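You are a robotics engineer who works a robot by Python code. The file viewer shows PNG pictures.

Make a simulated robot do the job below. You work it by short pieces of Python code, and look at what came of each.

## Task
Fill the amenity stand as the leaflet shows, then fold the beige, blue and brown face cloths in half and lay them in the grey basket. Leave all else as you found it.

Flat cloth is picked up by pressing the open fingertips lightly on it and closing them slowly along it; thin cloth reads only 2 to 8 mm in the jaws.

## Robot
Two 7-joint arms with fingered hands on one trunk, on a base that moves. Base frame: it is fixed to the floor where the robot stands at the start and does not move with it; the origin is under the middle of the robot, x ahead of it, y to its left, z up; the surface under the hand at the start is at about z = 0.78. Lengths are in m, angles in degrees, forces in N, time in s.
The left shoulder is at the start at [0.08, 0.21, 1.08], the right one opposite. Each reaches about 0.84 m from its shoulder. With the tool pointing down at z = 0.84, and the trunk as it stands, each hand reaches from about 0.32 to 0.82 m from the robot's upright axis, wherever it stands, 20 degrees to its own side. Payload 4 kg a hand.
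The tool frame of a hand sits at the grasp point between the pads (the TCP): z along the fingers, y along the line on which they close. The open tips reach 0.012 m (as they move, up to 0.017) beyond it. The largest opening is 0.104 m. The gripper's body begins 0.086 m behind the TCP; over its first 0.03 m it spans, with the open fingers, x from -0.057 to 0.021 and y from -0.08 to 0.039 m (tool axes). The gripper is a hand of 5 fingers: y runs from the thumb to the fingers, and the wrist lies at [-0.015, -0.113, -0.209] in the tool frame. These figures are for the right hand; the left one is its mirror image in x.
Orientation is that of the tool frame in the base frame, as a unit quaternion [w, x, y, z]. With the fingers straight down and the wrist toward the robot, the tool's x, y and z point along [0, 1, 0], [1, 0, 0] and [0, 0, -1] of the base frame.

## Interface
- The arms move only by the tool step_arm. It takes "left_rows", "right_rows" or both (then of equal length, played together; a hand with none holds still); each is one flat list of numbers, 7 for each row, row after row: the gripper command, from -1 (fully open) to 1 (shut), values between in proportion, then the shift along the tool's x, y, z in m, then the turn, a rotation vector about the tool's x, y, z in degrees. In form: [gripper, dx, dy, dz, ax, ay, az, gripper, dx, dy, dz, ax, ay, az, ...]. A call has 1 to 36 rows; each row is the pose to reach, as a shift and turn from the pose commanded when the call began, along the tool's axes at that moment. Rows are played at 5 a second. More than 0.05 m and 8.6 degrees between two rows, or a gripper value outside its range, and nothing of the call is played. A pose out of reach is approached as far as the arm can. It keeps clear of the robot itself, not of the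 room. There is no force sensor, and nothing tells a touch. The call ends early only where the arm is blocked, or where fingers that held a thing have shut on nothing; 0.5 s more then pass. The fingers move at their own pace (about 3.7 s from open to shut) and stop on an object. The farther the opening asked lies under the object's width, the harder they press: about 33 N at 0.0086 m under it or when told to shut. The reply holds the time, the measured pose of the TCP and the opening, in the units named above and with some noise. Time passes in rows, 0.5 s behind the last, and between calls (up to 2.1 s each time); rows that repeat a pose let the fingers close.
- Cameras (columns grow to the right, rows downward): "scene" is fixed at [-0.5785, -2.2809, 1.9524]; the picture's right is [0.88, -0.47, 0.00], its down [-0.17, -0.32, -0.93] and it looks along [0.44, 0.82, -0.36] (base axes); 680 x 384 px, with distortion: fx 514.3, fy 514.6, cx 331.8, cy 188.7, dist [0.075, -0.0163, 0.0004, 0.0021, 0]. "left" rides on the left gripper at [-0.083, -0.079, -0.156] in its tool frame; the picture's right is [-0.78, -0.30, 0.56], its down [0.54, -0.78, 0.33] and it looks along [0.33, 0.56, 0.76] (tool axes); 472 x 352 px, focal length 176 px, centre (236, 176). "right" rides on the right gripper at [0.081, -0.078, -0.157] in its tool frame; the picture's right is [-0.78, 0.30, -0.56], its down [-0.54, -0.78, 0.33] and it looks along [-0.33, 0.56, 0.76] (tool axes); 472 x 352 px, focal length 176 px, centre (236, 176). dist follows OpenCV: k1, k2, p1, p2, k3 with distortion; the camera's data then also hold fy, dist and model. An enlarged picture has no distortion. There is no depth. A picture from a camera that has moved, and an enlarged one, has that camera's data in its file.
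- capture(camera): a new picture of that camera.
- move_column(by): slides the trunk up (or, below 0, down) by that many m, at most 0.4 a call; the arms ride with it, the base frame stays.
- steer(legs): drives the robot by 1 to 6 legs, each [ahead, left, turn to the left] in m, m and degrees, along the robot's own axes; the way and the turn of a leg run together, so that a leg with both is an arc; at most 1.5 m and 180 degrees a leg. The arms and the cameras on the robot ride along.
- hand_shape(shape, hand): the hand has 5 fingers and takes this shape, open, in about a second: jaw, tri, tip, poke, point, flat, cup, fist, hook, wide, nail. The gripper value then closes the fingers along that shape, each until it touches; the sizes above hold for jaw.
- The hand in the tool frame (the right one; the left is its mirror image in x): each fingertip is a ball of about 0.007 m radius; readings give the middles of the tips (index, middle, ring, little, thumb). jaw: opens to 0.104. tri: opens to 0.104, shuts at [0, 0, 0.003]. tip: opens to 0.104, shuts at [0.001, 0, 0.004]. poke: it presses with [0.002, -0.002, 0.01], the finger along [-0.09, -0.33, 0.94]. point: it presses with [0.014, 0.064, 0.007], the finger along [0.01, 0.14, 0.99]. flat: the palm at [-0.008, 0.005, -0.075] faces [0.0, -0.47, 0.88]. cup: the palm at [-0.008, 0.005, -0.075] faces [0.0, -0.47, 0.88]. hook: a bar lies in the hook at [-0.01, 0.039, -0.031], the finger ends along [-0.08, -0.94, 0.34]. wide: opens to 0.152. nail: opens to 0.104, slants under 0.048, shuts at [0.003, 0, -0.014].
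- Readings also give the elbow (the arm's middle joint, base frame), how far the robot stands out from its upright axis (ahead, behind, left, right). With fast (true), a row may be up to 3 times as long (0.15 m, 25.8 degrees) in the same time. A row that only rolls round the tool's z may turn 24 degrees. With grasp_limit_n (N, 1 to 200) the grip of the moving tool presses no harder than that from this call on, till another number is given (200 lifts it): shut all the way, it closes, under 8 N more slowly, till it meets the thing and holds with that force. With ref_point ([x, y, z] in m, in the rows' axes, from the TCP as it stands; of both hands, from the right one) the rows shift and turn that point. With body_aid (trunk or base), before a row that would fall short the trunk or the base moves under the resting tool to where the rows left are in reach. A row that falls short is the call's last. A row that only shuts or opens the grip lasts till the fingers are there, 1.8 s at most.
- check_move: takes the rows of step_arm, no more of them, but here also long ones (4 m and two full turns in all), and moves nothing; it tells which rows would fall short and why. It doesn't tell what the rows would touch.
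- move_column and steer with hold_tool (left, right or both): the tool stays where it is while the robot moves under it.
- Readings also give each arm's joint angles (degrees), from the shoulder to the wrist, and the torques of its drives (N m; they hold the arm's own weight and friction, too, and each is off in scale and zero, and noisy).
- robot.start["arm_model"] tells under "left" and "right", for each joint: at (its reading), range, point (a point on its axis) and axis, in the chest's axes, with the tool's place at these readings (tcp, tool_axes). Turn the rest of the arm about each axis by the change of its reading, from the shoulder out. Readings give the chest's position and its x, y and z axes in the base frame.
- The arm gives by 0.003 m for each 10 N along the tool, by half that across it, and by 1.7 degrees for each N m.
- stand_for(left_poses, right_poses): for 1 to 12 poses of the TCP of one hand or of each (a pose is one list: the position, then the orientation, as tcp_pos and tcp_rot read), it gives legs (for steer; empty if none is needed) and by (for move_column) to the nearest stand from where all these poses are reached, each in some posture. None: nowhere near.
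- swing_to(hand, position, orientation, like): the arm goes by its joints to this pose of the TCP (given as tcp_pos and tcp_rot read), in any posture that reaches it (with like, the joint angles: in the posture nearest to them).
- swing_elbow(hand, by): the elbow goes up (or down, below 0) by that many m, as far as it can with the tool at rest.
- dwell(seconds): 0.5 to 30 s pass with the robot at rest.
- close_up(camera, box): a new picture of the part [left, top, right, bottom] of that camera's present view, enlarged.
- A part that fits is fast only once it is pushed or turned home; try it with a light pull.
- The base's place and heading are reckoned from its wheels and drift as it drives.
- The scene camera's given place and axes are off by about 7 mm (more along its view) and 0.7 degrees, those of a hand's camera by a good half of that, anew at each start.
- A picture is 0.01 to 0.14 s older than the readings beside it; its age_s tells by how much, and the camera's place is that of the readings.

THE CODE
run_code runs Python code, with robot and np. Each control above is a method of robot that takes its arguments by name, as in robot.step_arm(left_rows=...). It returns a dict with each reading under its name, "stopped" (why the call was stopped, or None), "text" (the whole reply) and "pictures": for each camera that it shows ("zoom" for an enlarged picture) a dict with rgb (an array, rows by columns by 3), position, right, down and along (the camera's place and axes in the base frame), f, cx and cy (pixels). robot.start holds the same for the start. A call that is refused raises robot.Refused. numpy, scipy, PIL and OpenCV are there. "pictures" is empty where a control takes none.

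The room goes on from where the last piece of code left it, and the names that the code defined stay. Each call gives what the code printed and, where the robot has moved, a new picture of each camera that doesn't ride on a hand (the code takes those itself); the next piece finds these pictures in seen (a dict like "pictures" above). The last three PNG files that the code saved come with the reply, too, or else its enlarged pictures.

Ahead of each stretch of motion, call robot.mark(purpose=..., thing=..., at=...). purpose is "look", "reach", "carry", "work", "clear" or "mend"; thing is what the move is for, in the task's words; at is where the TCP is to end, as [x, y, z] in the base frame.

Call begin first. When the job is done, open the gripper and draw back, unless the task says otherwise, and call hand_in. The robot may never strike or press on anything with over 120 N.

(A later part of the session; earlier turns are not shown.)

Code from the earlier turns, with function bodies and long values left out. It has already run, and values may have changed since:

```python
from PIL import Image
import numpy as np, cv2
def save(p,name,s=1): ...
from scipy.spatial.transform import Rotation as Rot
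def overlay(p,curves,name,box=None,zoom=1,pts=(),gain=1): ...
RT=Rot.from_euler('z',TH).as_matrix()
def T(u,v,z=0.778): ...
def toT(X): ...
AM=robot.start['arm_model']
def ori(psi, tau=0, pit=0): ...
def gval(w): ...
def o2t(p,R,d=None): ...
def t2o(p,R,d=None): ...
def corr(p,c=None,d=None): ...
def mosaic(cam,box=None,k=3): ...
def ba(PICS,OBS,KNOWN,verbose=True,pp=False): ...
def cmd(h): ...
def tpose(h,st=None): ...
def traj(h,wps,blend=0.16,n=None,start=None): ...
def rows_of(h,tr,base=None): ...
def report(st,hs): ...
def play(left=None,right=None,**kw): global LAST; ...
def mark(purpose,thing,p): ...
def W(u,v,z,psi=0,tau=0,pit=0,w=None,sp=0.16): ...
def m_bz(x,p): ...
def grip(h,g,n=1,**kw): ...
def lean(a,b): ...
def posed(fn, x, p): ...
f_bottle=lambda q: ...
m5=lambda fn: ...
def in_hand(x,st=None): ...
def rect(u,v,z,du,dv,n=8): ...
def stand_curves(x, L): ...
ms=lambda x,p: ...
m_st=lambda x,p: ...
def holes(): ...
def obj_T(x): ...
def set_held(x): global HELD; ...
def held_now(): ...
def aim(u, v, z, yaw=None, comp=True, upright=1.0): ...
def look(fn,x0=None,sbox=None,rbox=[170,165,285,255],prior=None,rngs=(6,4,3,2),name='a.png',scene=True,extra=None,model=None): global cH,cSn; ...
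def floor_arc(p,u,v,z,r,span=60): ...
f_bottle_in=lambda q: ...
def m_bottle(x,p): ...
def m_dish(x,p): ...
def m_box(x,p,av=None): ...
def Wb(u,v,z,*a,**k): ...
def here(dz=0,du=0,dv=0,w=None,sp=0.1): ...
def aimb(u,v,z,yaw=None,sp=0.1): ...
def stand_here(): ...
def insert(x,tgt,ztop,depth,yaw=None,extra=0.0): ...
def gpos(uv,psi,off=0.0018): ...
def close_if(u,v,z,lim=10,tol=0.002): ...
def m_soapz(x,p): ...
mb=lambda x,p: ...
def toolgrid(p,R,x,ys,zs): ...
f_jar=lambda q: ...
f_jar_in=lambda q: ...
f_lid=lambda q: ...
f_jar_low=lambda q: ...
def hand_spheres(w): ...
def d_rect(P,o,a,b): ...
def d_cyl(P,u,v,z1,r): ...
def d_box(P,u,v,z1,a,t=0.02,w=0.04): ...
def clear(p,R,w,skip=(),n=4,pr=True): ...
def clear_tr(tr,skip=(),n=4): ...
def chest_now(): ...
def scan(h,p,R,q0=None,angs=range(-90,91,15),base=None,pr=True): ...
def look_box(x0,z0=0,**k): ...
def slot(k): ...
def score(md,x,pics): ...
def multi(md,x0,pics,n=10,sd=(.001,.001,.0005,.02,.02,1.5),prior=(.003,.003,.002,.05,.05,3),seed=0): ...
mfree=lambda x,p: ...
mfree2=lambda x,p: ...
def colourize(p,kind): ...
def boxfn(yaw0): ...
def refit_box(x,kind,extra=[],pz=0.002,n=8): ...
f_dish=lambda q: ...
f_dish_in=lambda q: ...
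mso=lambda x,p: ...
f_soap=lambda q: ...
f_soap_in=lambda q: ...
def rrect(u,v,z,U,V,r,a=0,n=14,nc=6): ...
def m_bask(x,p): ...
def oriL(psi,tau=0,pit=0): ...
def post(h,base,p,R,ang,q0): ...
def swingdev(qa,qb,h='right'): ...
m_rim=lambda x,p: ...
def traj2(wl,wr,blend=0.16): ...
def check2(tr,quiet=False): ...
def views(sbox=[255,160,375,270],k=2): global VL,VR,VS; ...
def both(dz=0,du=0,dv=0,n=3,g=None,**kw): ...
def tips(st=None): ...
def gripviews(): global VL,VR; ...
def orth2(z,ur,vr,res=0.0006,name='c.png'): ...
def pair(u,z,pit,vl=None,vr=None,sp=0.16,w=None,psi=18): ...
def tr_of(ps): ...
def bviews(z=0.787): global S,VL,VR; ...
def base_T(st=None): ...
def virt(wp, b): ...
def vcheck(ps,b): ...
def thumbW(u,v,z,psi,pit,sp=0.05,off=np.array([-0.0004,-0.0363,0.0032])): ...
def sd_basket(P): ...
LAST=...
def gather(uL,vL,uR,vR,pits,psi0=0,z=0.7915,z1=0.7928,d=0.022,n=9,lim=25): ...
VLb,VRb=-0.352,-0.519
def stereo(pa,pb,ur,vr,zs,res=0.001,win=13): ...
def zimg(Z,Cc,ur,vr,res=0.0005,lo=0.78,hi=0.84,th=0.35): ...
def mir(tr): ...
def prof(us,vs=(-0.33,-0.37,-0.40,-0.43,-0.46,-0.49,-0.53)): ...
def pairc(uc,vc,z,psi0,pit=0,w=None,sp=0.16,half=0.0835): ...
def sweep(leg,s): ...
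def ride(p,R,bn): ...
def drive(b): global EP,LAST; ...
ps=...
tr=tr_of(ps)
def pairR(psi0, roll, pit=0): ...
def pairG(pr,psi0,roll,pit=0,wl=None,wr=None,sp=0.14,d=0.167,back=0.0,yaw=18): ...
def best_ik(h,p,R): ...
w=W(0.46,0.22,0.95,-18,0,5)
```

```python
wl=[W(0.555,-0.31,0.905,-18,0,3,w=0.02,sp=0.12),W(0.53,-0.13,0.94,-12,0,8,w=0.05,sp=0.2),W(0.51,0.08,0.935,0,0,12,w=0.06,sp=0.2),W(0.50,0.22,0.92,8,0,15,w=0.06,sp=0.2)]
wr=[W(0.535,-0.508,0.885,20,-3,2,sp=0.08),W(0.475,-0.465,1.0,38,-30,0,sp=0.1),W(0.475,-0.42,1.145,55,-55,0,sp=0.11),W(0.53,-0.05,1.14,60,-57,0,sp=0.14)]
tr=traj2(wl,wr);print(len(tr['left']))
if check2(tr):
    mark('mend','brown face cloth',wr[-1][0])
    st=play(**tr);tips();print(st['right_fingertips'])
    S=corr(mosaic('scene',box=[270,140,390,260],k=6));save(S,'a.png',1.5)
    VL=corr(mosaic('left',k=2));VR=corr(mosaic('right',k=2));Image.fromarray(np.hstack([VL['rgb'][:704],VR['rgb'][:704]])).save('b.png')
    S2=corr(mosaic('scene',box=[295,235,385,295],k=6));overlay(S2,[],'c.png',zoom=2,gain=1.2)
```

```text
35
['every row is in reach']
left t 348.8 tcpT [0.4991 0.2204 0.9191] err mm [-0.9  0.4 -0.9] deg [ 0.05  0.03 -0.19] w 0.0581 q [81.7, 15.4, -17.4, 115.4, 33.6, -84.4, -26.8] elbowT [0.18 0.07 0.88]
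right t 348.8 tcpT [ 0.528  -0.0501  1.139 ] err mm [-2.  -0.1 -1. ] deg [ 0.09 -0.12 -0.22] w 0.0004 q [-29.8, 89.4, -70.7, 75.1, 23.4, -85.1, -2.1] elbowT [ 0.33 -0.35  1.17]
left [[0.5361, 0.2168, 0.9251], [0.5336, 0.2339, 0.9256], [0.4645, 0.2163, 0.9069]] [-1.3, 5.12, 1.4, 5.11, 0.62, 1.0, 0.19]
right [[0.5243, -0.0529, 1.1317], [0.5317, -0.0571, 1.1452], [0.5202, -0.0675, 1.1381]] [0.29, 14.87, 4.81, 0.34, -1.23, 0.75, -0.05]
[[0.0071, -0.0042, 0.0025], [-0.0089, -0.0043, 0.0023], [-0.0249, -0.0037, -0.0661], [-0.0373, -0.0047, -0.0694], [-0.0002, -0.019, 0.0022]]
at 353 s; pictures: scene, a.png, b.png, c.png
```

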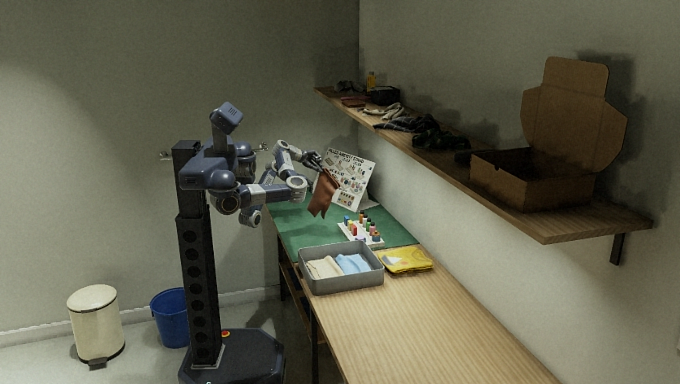

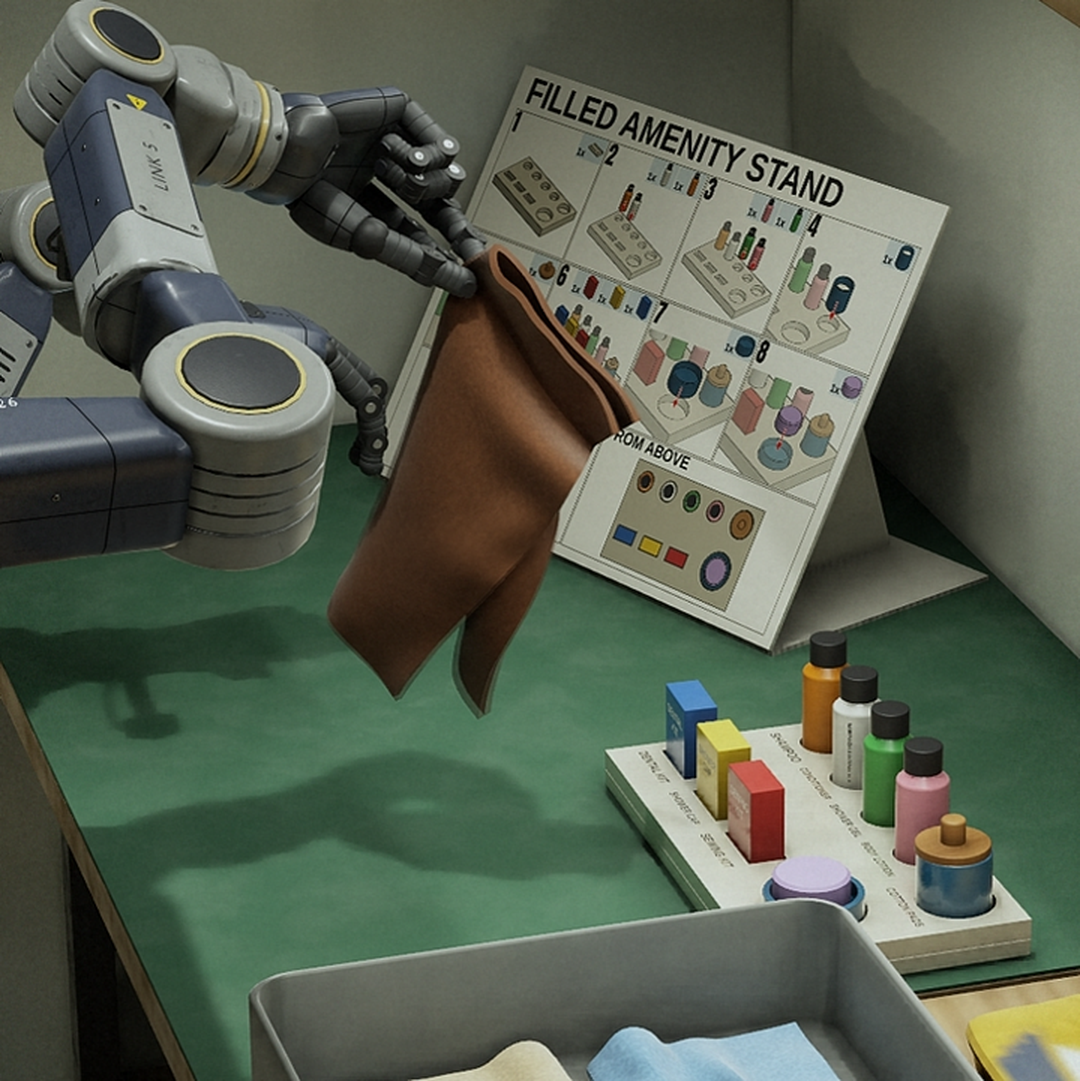

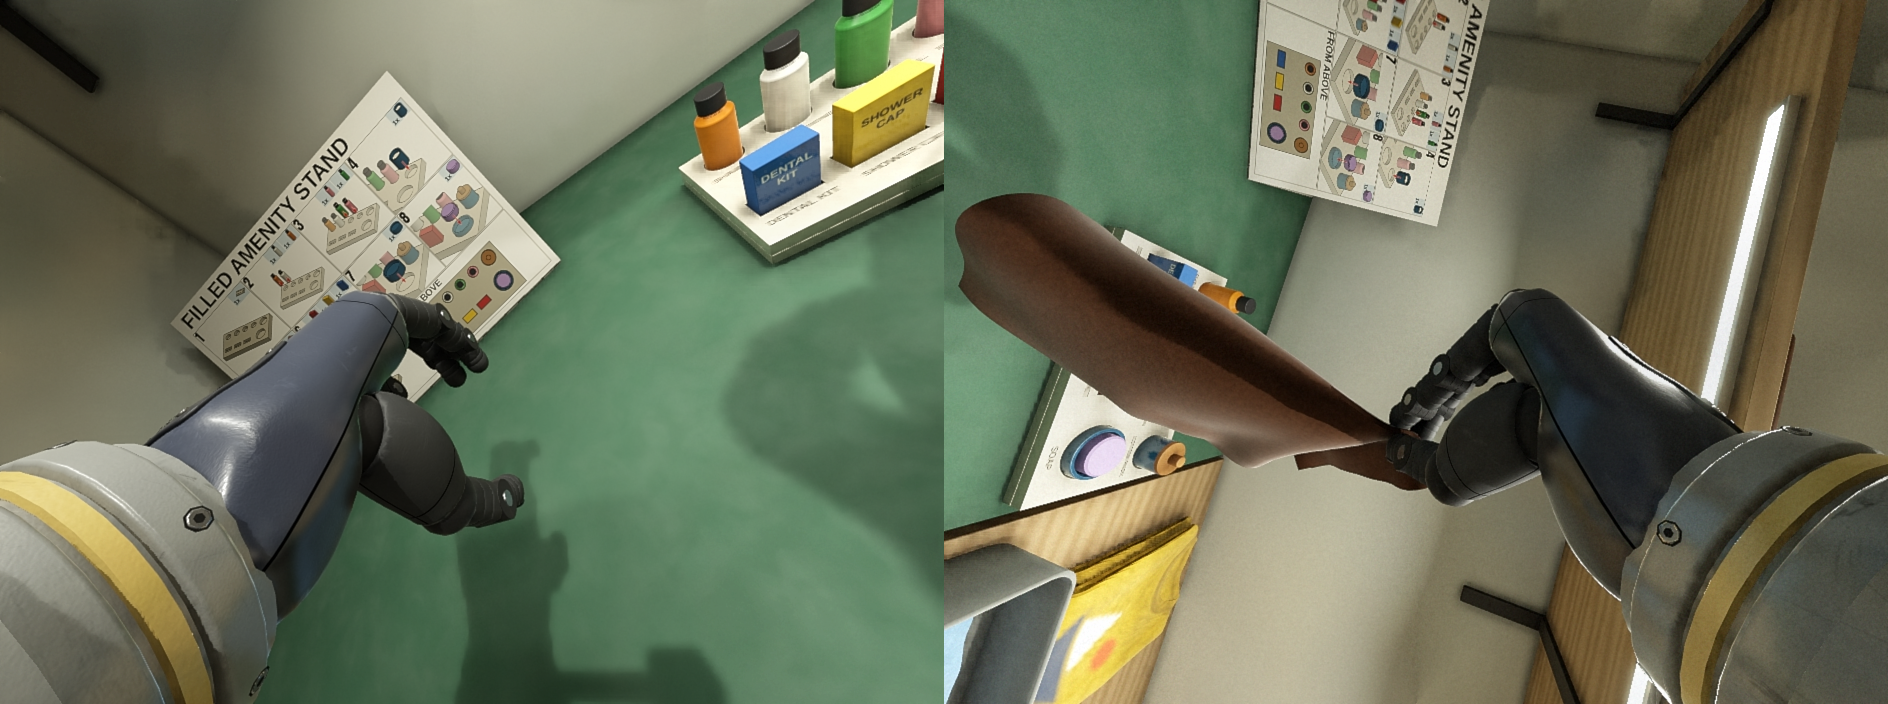

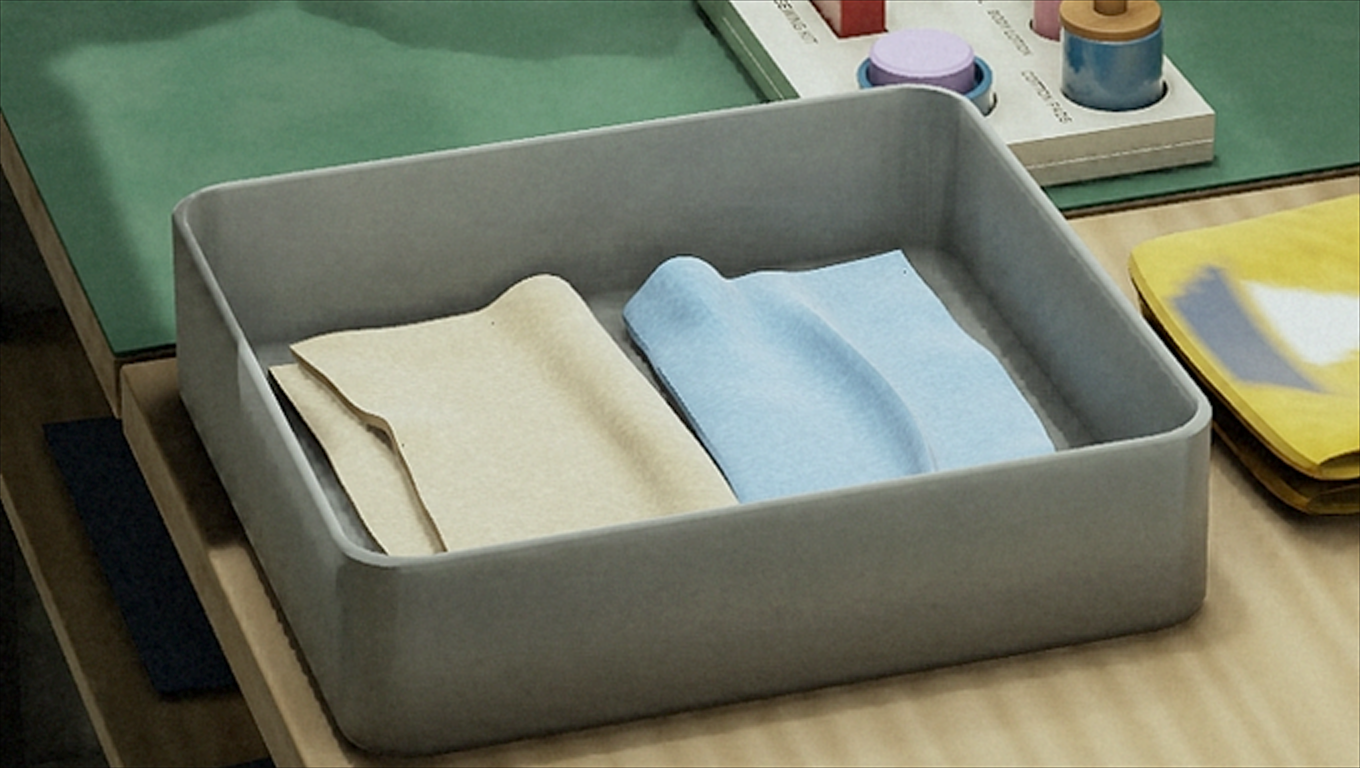

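```python
wr=[W(0.56,0.03,1.065,60,-57,0,sp=0.11),W(0.535,-0.012,1.01,60,-57,0,sp=0.09),W(0.478,-0.108,0.912,55,-48,0,sp=0.09),W(0.445,-0.163,0.853,38,-28,2,sp=0.07),W(0.42,-0.203,0.815,14,0,5,sp=0.06)]
tr=traj('right',wr);print(len(tr));clear_tr(tr,n=3)
if check2(dict(right=tr)):
    mark('mend','brown face cloth',wr[-1][0])
    st=play(right=tr);tips();print(st['right_fingertips'])
    S=corr(mosaic('scene',box=[275,195,365,265],k=6));save(S,'a.png',2)
    VL=corr(mosaic('left',k=2));VR=corr(mosaic('right',k=2));Image.fromarray(np.hstack([VL['rgb'][:704],VR['rgb'][:704]])).save('b.png')
    orth2(0.79,(0.33,0.63),(-0.27,0.09),res=0.0005)
```

```text
33
[(21.3, 'mat', 'thumb0', 32), (40.0, 'basket', 'little0', 32), (164.3, 'stand', 'middle1', 29)]
['every row is in reach']
right t 360.0 tcpT [ 0.4188 -0.2039  0.8143] err mm [-1.2 -0.9 -0.7] deg [-0.1  -0.35  0.08] w 0.0004 q [15.8, 32.9, -84.3, 102.7, 3.6, -73.9, 46.1] elbowT [ 0.16 -0.5   0.93]
left [[0.5361, 0.2167, 0.9252], [0.5336, 0.2338, 0.9257], [0.4644, 0.2161, 0.907]] [-1.44, 5.09, 1.36, 5.24, 0.58, 1.02, 0.21]
right [[0.4132, -0.198, 0.8114], [0.417, -0.2135, 0.8117], [0.4015, -0.2094, 0.8103]] [-0.56, 7.49, 2.65, 4.4, -0.72, 0.85, -0.05]
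[[0.0071, -0.0042, 0.0025], [-0.0089, -0.0043, 0.0023], [-0.0249, -0.0037, -0.0661], [-0.0373, -0.0047, -0.0694], [-0.0012, -0.0184, 0.0024]]
at 360 s; pictures: scene, a.png, b.png, c.png
```

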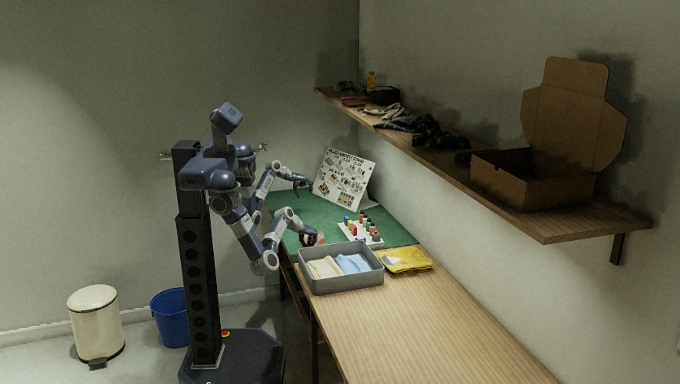

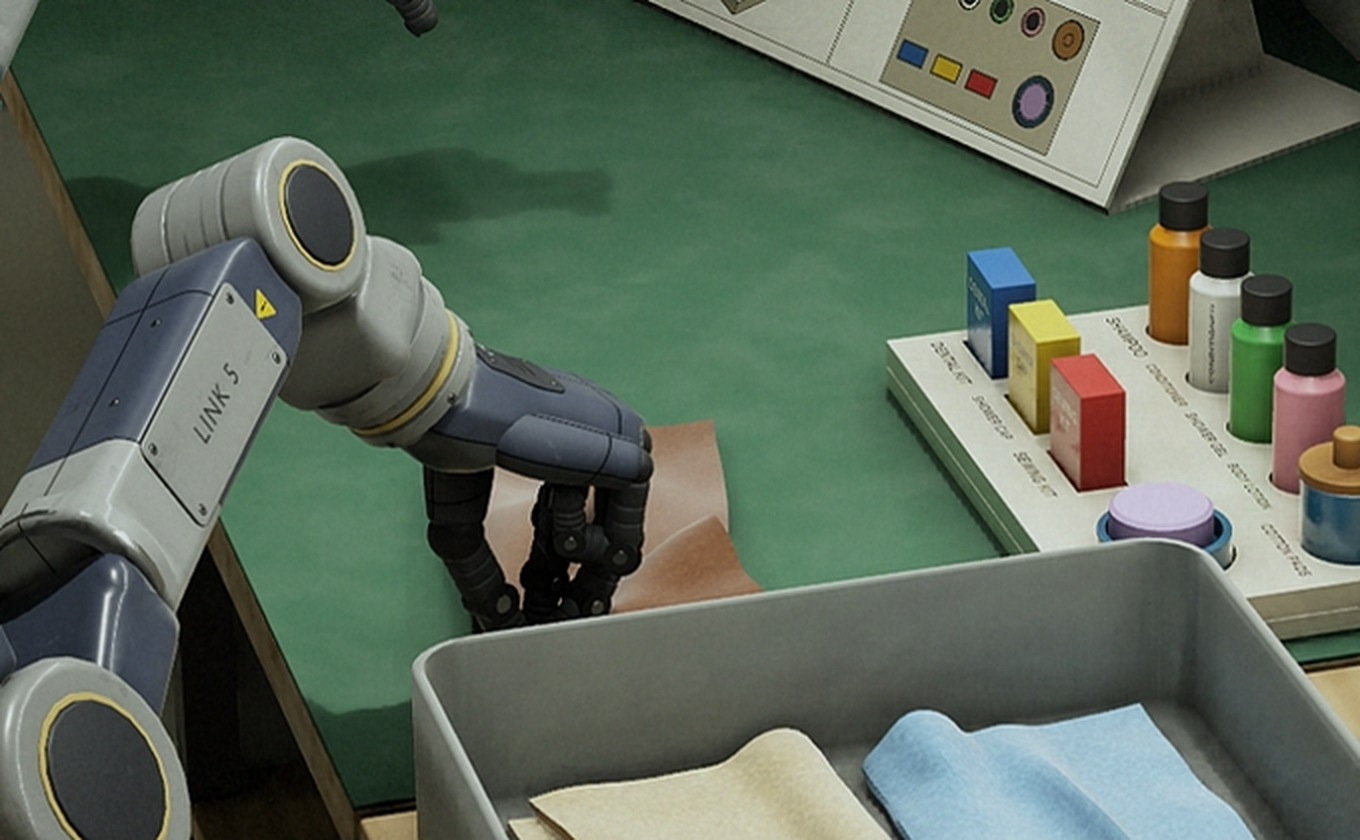

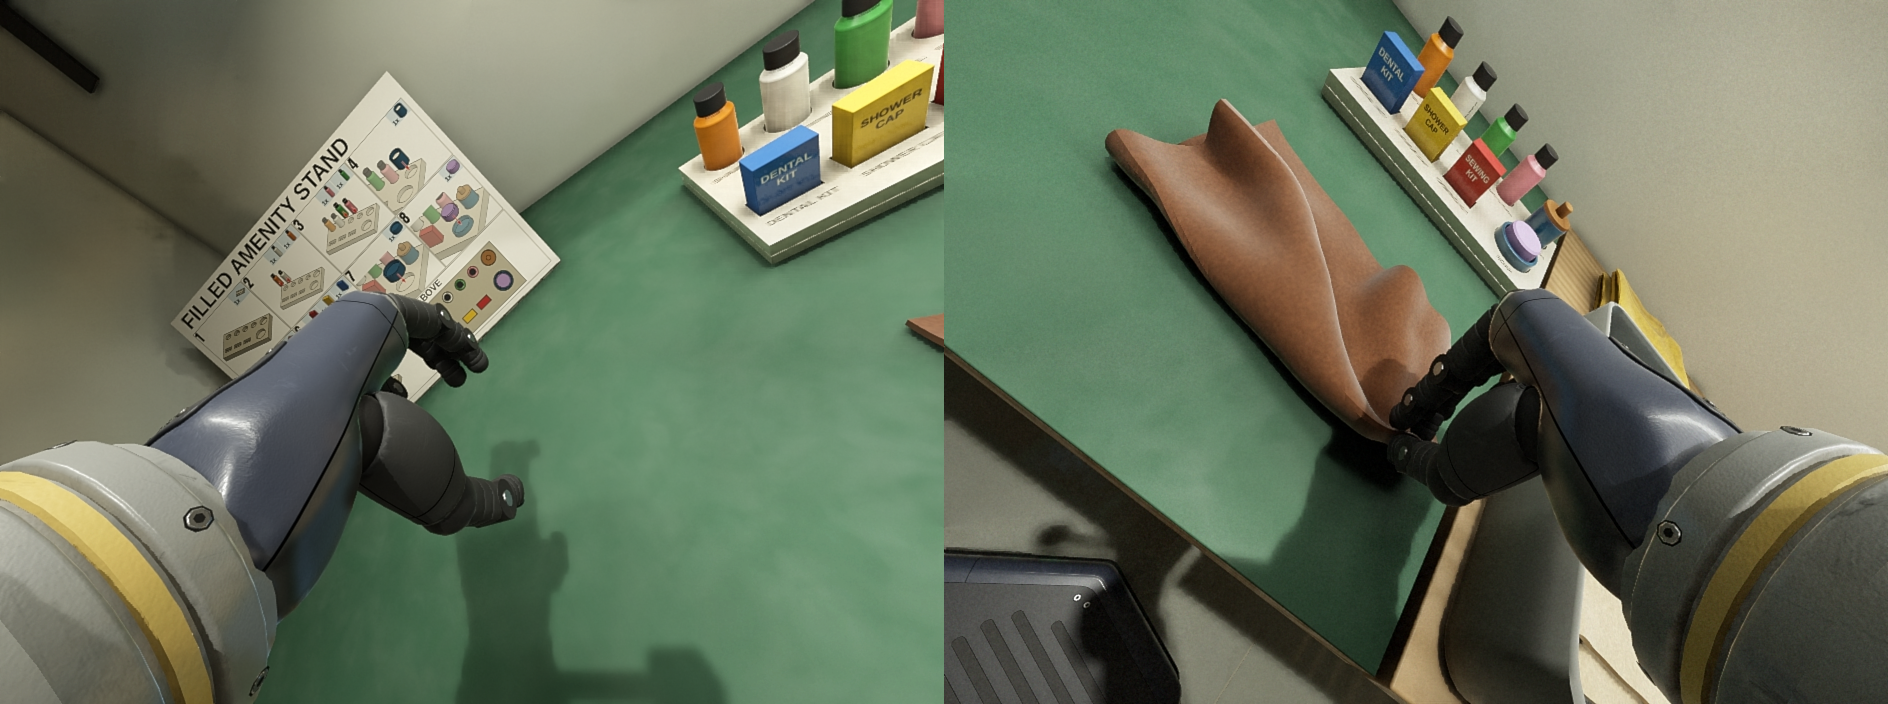

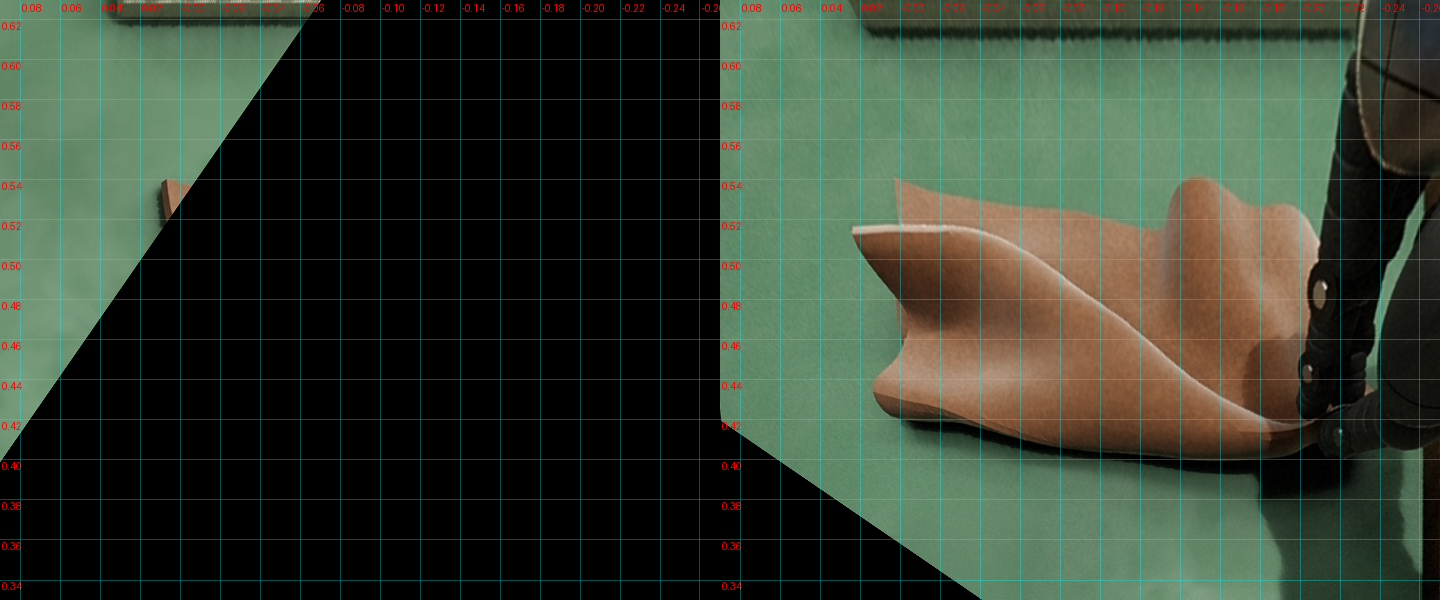

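```python
for w in[W(0.44,-0.035,0.87,-18,0,5),W(0.435,-0.035,0.797,-18,0,5),W(0.47,-0.035,0.95,-18,0,10)]:
    print(toT(w[0]).round(2));scan('left',w[0],w[1],angs=[0,25,50,75])
tr=traj('left',[W(0.47,0.06,0.90,-10,0,8),W(0.44,-0.035,0.86,-18,0,5),W(0.435,-0.035,0.797,-18,0,5)]);check2(dict(left=tr))
```

```text
[ 0.44 -0.04  0.87]
0 [ 23. -10.   0. 133.  16. -84. -20.] elbow [ 0.08 -0.    0.89] miss 0.000 0.000
25 [-49. -24.  60. 133.  22. -77.   2.] elbow [0.08 0.12 0.91] miss 0.000 0.001
50 [-68. -45.  65. 133.  25. -67.  24.] elbow [0.12 0.22 0.97] miss 0.000 0.001
75 [-79. -64.  63. 133.  24. -58.  46.] elbow [0.17 0.28 1.06] miss 0.000 0.009
[ 0.44 -0.04  0.8 ]
0 [ 23. -21.   0. 124.  17. -65. -26.] elbow [ 0.03 -0.01  0.9 ] miss 0.000 0.000
25 [-29. -28.  36. 124.  18. -59.  -2.] elbow [0.04 0.11 0.92] miss 0.000 0.001
50 [-58. -43.  48. 124.  15. -52.  24.] elbow [0.08 0.21 0.97] miss 0.000 0.001
75 [-76. -60.  48. 124.   8. -48.  53.] elbow [0.15 0.27 1.04] miss 0.000 0.001
[ 0.47 -0.04  0.95]
0 [  24.    9.    0.  136.   18. -100.  -14.] elbow [0.18 0.01 0.88] miss 0.000 0.000
25 [ 90.  25. -74. 136.  30. -91.   7.] elbow [0.17 0.13 0.91] miss 0.000 0.000
50 [ 96.  48. -88. 136.  37. -78.  26.] elbow [0.18 0.23 0.98] miss 0.000 0.000
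75 [ 95.  71. -97. 136.  40. -63.  46.] elbow [0.19 0.29 1.09] miss 0.000 0.001
['every row is in reach']
at 360 s; pictures: scene
```

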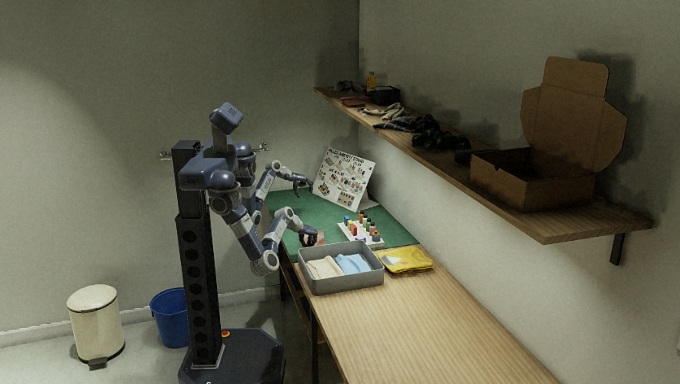

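```python
gripviews(); orth2(0.787,(0.34,0.62),(-0.30,0.06)); tips()
print(toT(tpose('left')[0]),toT(tpose('right')[0]),base_T())
```

```text
left [[0.5361, 0.2167, 0.9252], [0.5336, 0.2338, 0.9257], [0.4644, 0.2161, 0.907]] [-1.44, 5.09, 1.36, 5.24, 0.58, 1.02, 0.21]
right [[0.4132, -0.198, 0.8114], [0.417, -0.2135, 0.8117], [0.4015, -0.2094, 0.8103]] [-0.56, 7.49, 2.65, 4.4, -0.72, 0.85, -0.05]
[0.499  0.2203 0.9192] [ 0.4188 -0.2039  0.8143] (np.float64(0.012847887860903427), np.float64(-0.17566400113142416), np.float64(-17.0097003016001))
at 360 s; pictures: a.png, b.png, c.png
```

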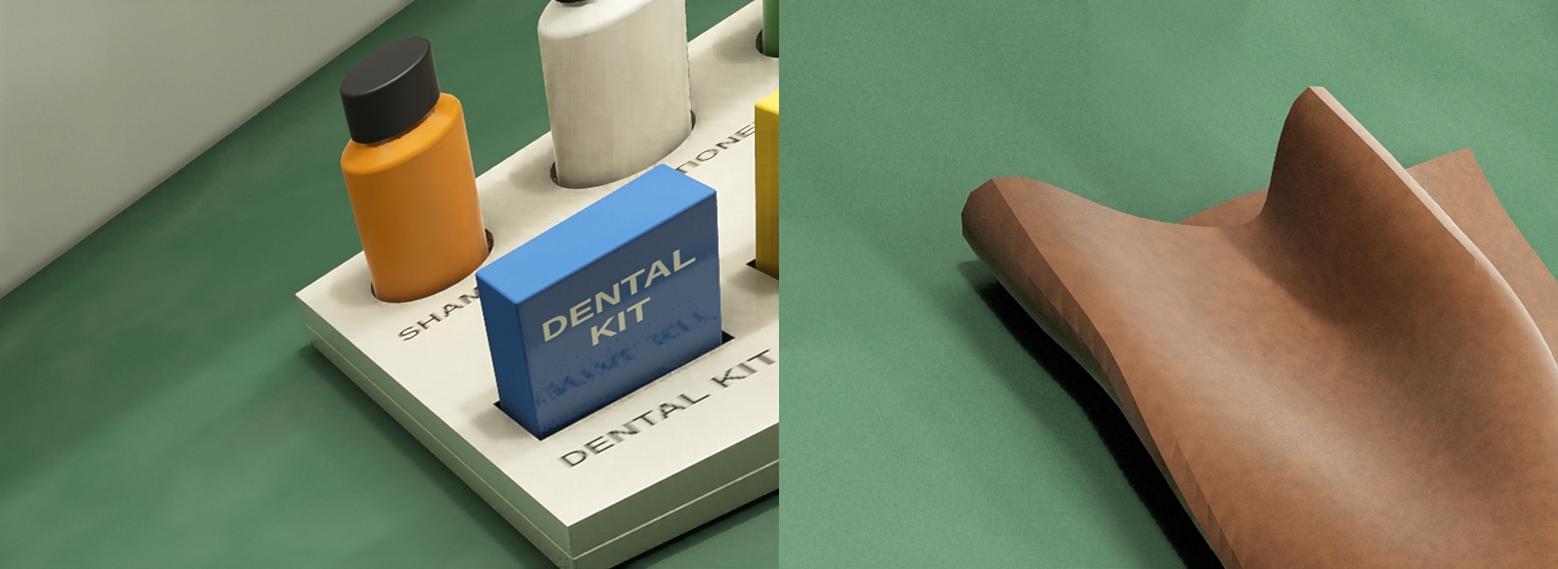

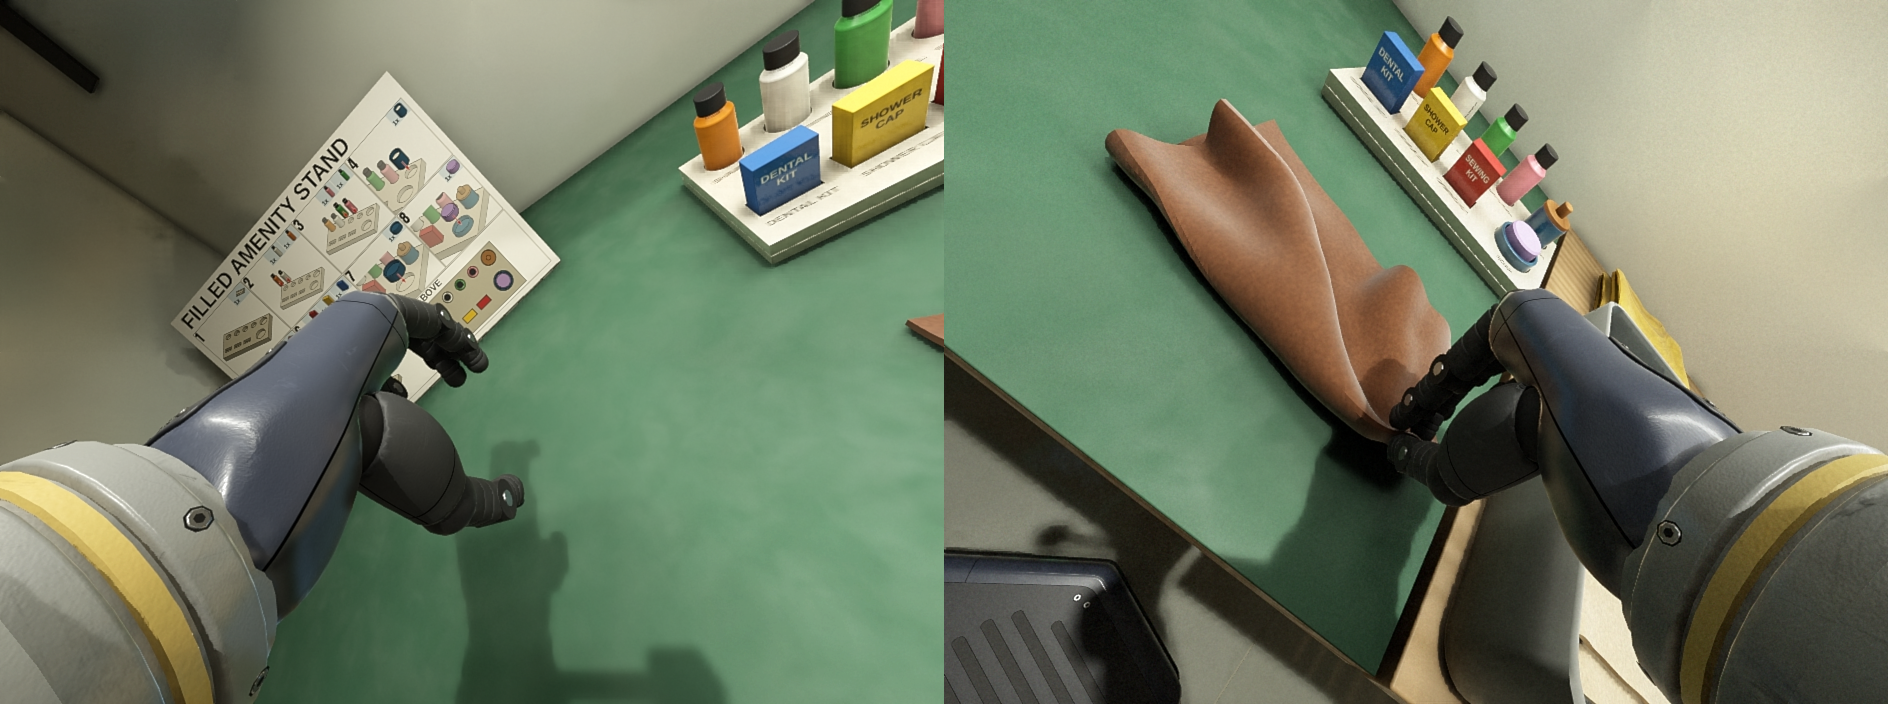

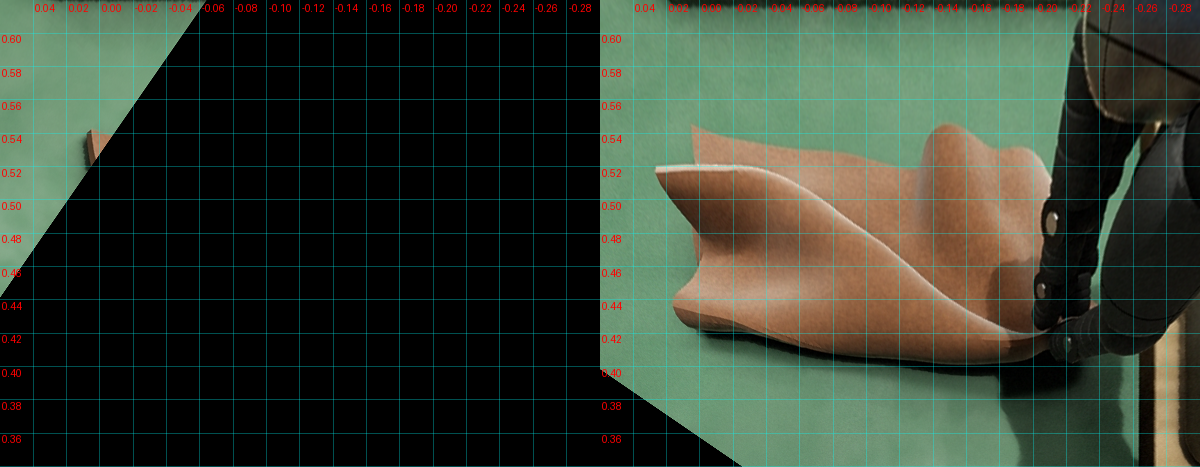

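```python
tr=traj('left',[W(0.475,0.12,0.905,-10,0,10),W(0.455,0.05,0.885,-22,0,7)])
print(len(tr)); check2({'left':tr}); clear_tr(tr) if False else None
mark('reach','brown face cloth',T(0.435,-0.035,0.80))
st=play(left=tr)
gripviews(); orth2(0.787,(0.34,0.62),(-0.30,0.06)); tips()
```

```text
10
['every row is in reach']
left t 362.5 tcpT [0.4541 0.0497 0.8849] err mm [-0.9 -0.3 -0.1] deg [-0.08 -0.13 -0.11] w 0.0581 q [73.5, 1.0, -24.1, 127.2, 35.2, -97.0, -39.8] elbowT [0.14 0.   0.88]
left [[0.4848, 0.0277, 0.8859], [0.4913, 0.0438, 0.8864], [0.4208, 0.0639, 0.8776]] [-1.77, 1.55, 0.78, 5.34, 0.64, 0.83, 0.26]
right [[0.4133, -0.1981, 0.8115], [0.417, -0.2137, 0.8118], [0.4015, -0.2096, 0.8104]] [0.38, 6.81, 2.7, 4.87, -0.67, 0.97, -0.02]
at 362 s; pictures: scene, a.png, b.png, c.png
```

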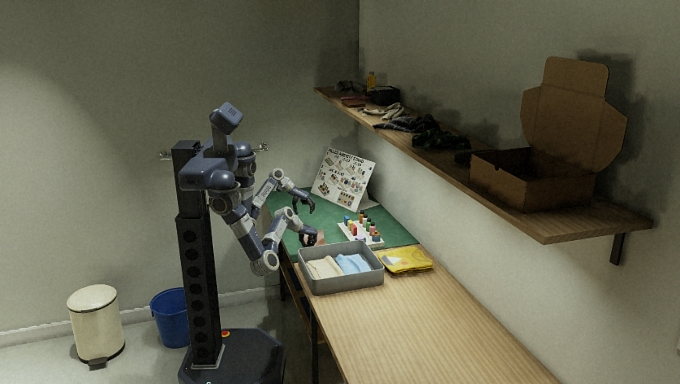

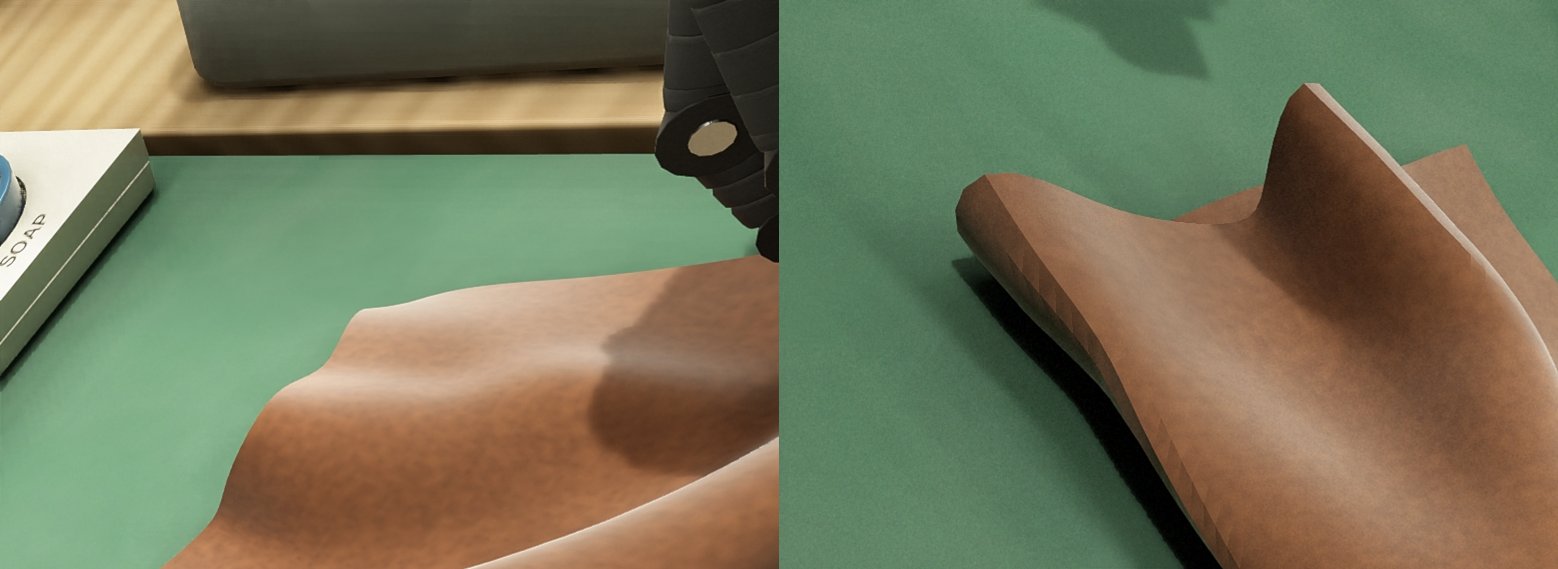

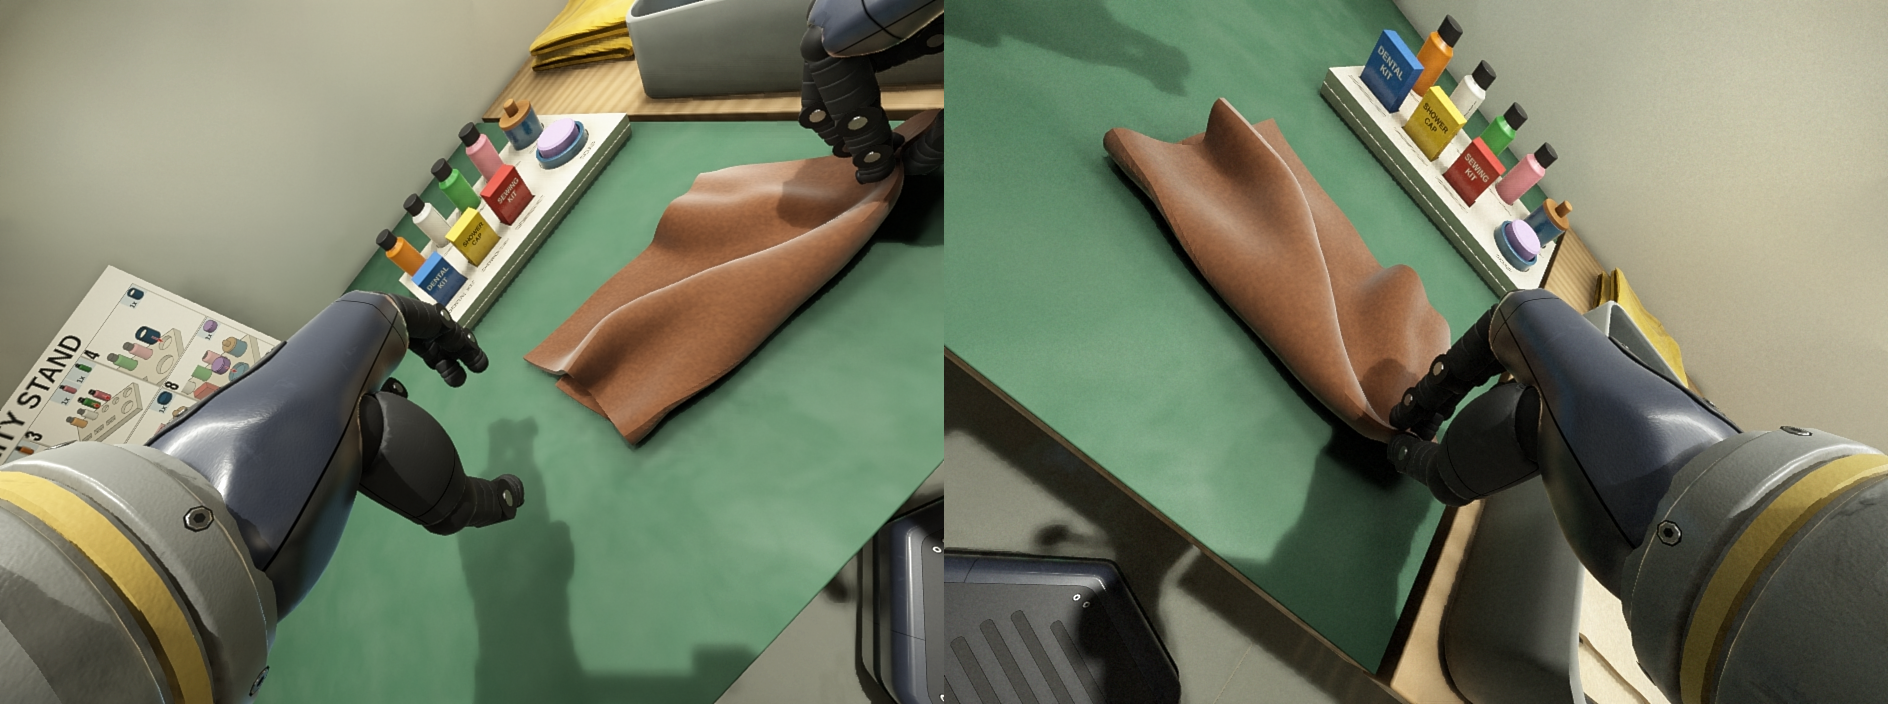

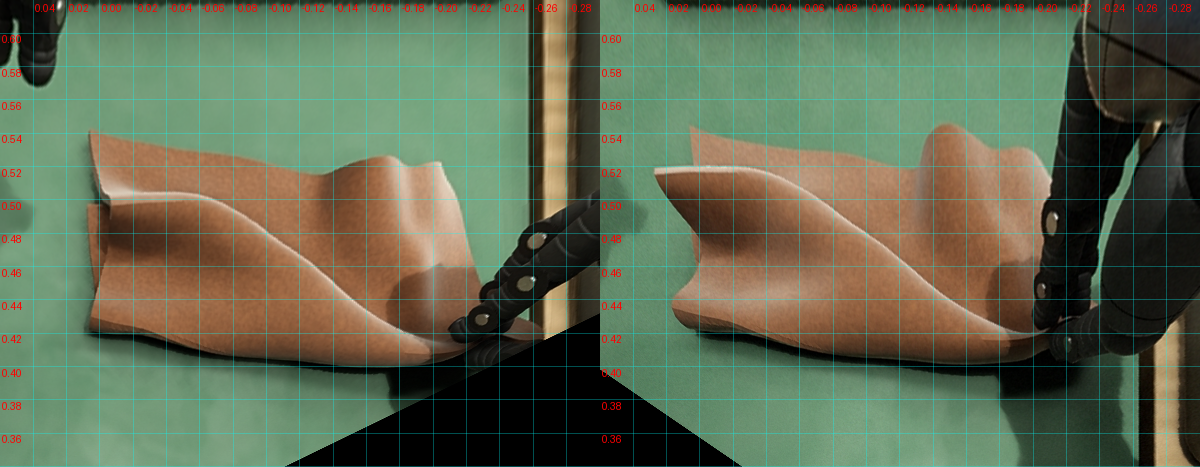

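```python
A=corr(mosaic('left',box=[250,130,360,235],k=6));B=corr(mosaic('right',box=[60,35,190,135],k=6))
save(A,'a.png',2);save(B,'b.png',2)
print(A['rgb'].shape,B['rgb'].shape)
VL=corr(mosaic('left',k=4));VR=corr(mosaic('right',k=4))
ur=(0.39,0.56);vr=(-0.22,0.02)
Z,Cc=stereo(VL,VR,ur,vr,np.arange(0.779,0.825,0.001))
prof(np.arange(0.40,0.55,0.005),vs=(0.0,-0.01,-0.025,-0.04,-0.06,-0.08,-0.11,-0.14,-0.17))
```

```text
(629, 659, 3) (599, 779, 3)
0.400 0.788 0.789 0.792 0.798 0.788 0.786 0.788 0.791 0.793
0.405 0.787 0.786 0.790 0.799 0.795 0.789 0.789 0.792 0.793
0.410 0.786 0.785 0.790 0.801 0.799 0.791 0.789 0.791 0.812
0.415 0.785 0.787 0.791 0.800 0.799 0.790 0.786 0.785 0.812
0.420 0.784 0.790 0.792 0.798 0.791 0.784 0.809 0.804 0.807
0.425   -   0.790 0.792 0.793 0.785   -     -   0.800 0.785
0.430   -   0.800 0.790 0.783 0.799   -     -   0.798 0.779
0.435 0.798 0.798 0.780 0.796   -     -   0.813 0.797 0.788
0.440   -   0.788   -   0.793 0.818 0.820   -   0.798 0.790
0.445 0.793 0.784 0.799   -   0.818 0.810 0.807 0.798 0.794
0.450 0.792 0.791 0.796 0.824 0.819 0.812 0.803 0.797 0.796
0.455 0.791 0.791 0.795 0.791 0.804 0.802 0.800   -   0.798
0.460 0.790 0.791 0.794 0.813 0.801 0.801 0.798 0.796   -  
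0.465   -   0.796 0.794 0.800 0.824 0.809 0.796 0.795   -  
0.470   -   0.796 0.822 0.821 0.824 0.805 0.794 0.796 0.803
0.475 0.786 0.794 0.822 0.820 0.822 0.800 0.792 0.821 0.800
0.480 0.811 0.786 0.819 0.818 0.821 0.798 0.788   -   0.802
0.485 0.811 0.816 0.818 0.818 0.820 0.796 0.785 0.792 0.804
0.490   -   0.814 0.817 0.817   -   0.792   -   0.787 0.803
0.495   -   0.812 0.816   -     -   0.789   -   0.792 0.804
0.500 0.782 0.809 0.819   -     -   0.785   -   0.780 0.803
0.505   -   0.808   -     -     -   0.781   -   0.781 0.801
0.510   -     -     -   0.780   -   0.779   -   0.782 0.800
0.515   -     -     -   0.801   -     -   0.794 0.782   -  
0.520   -   0.818   -   0.800 0.798   -   0.792   -   0.815
0.525 0.788 0.817   -   0.799   -     -     -     -   0.814
0.530 0.787   -     -     -     -     -     -   0.803   -  
0.535 0.787   -     -     -   0.824   -     -     -     -  
0.540 0.802   -     -     -   0.812   -     -     -     -  
0.545   -   0.824 0.796 0.824   -     -     -     -   0.824
0.550   -     -   0.790   -     -     -     -     -   0.824
at 362 s; pictures: a.png, b.png
```

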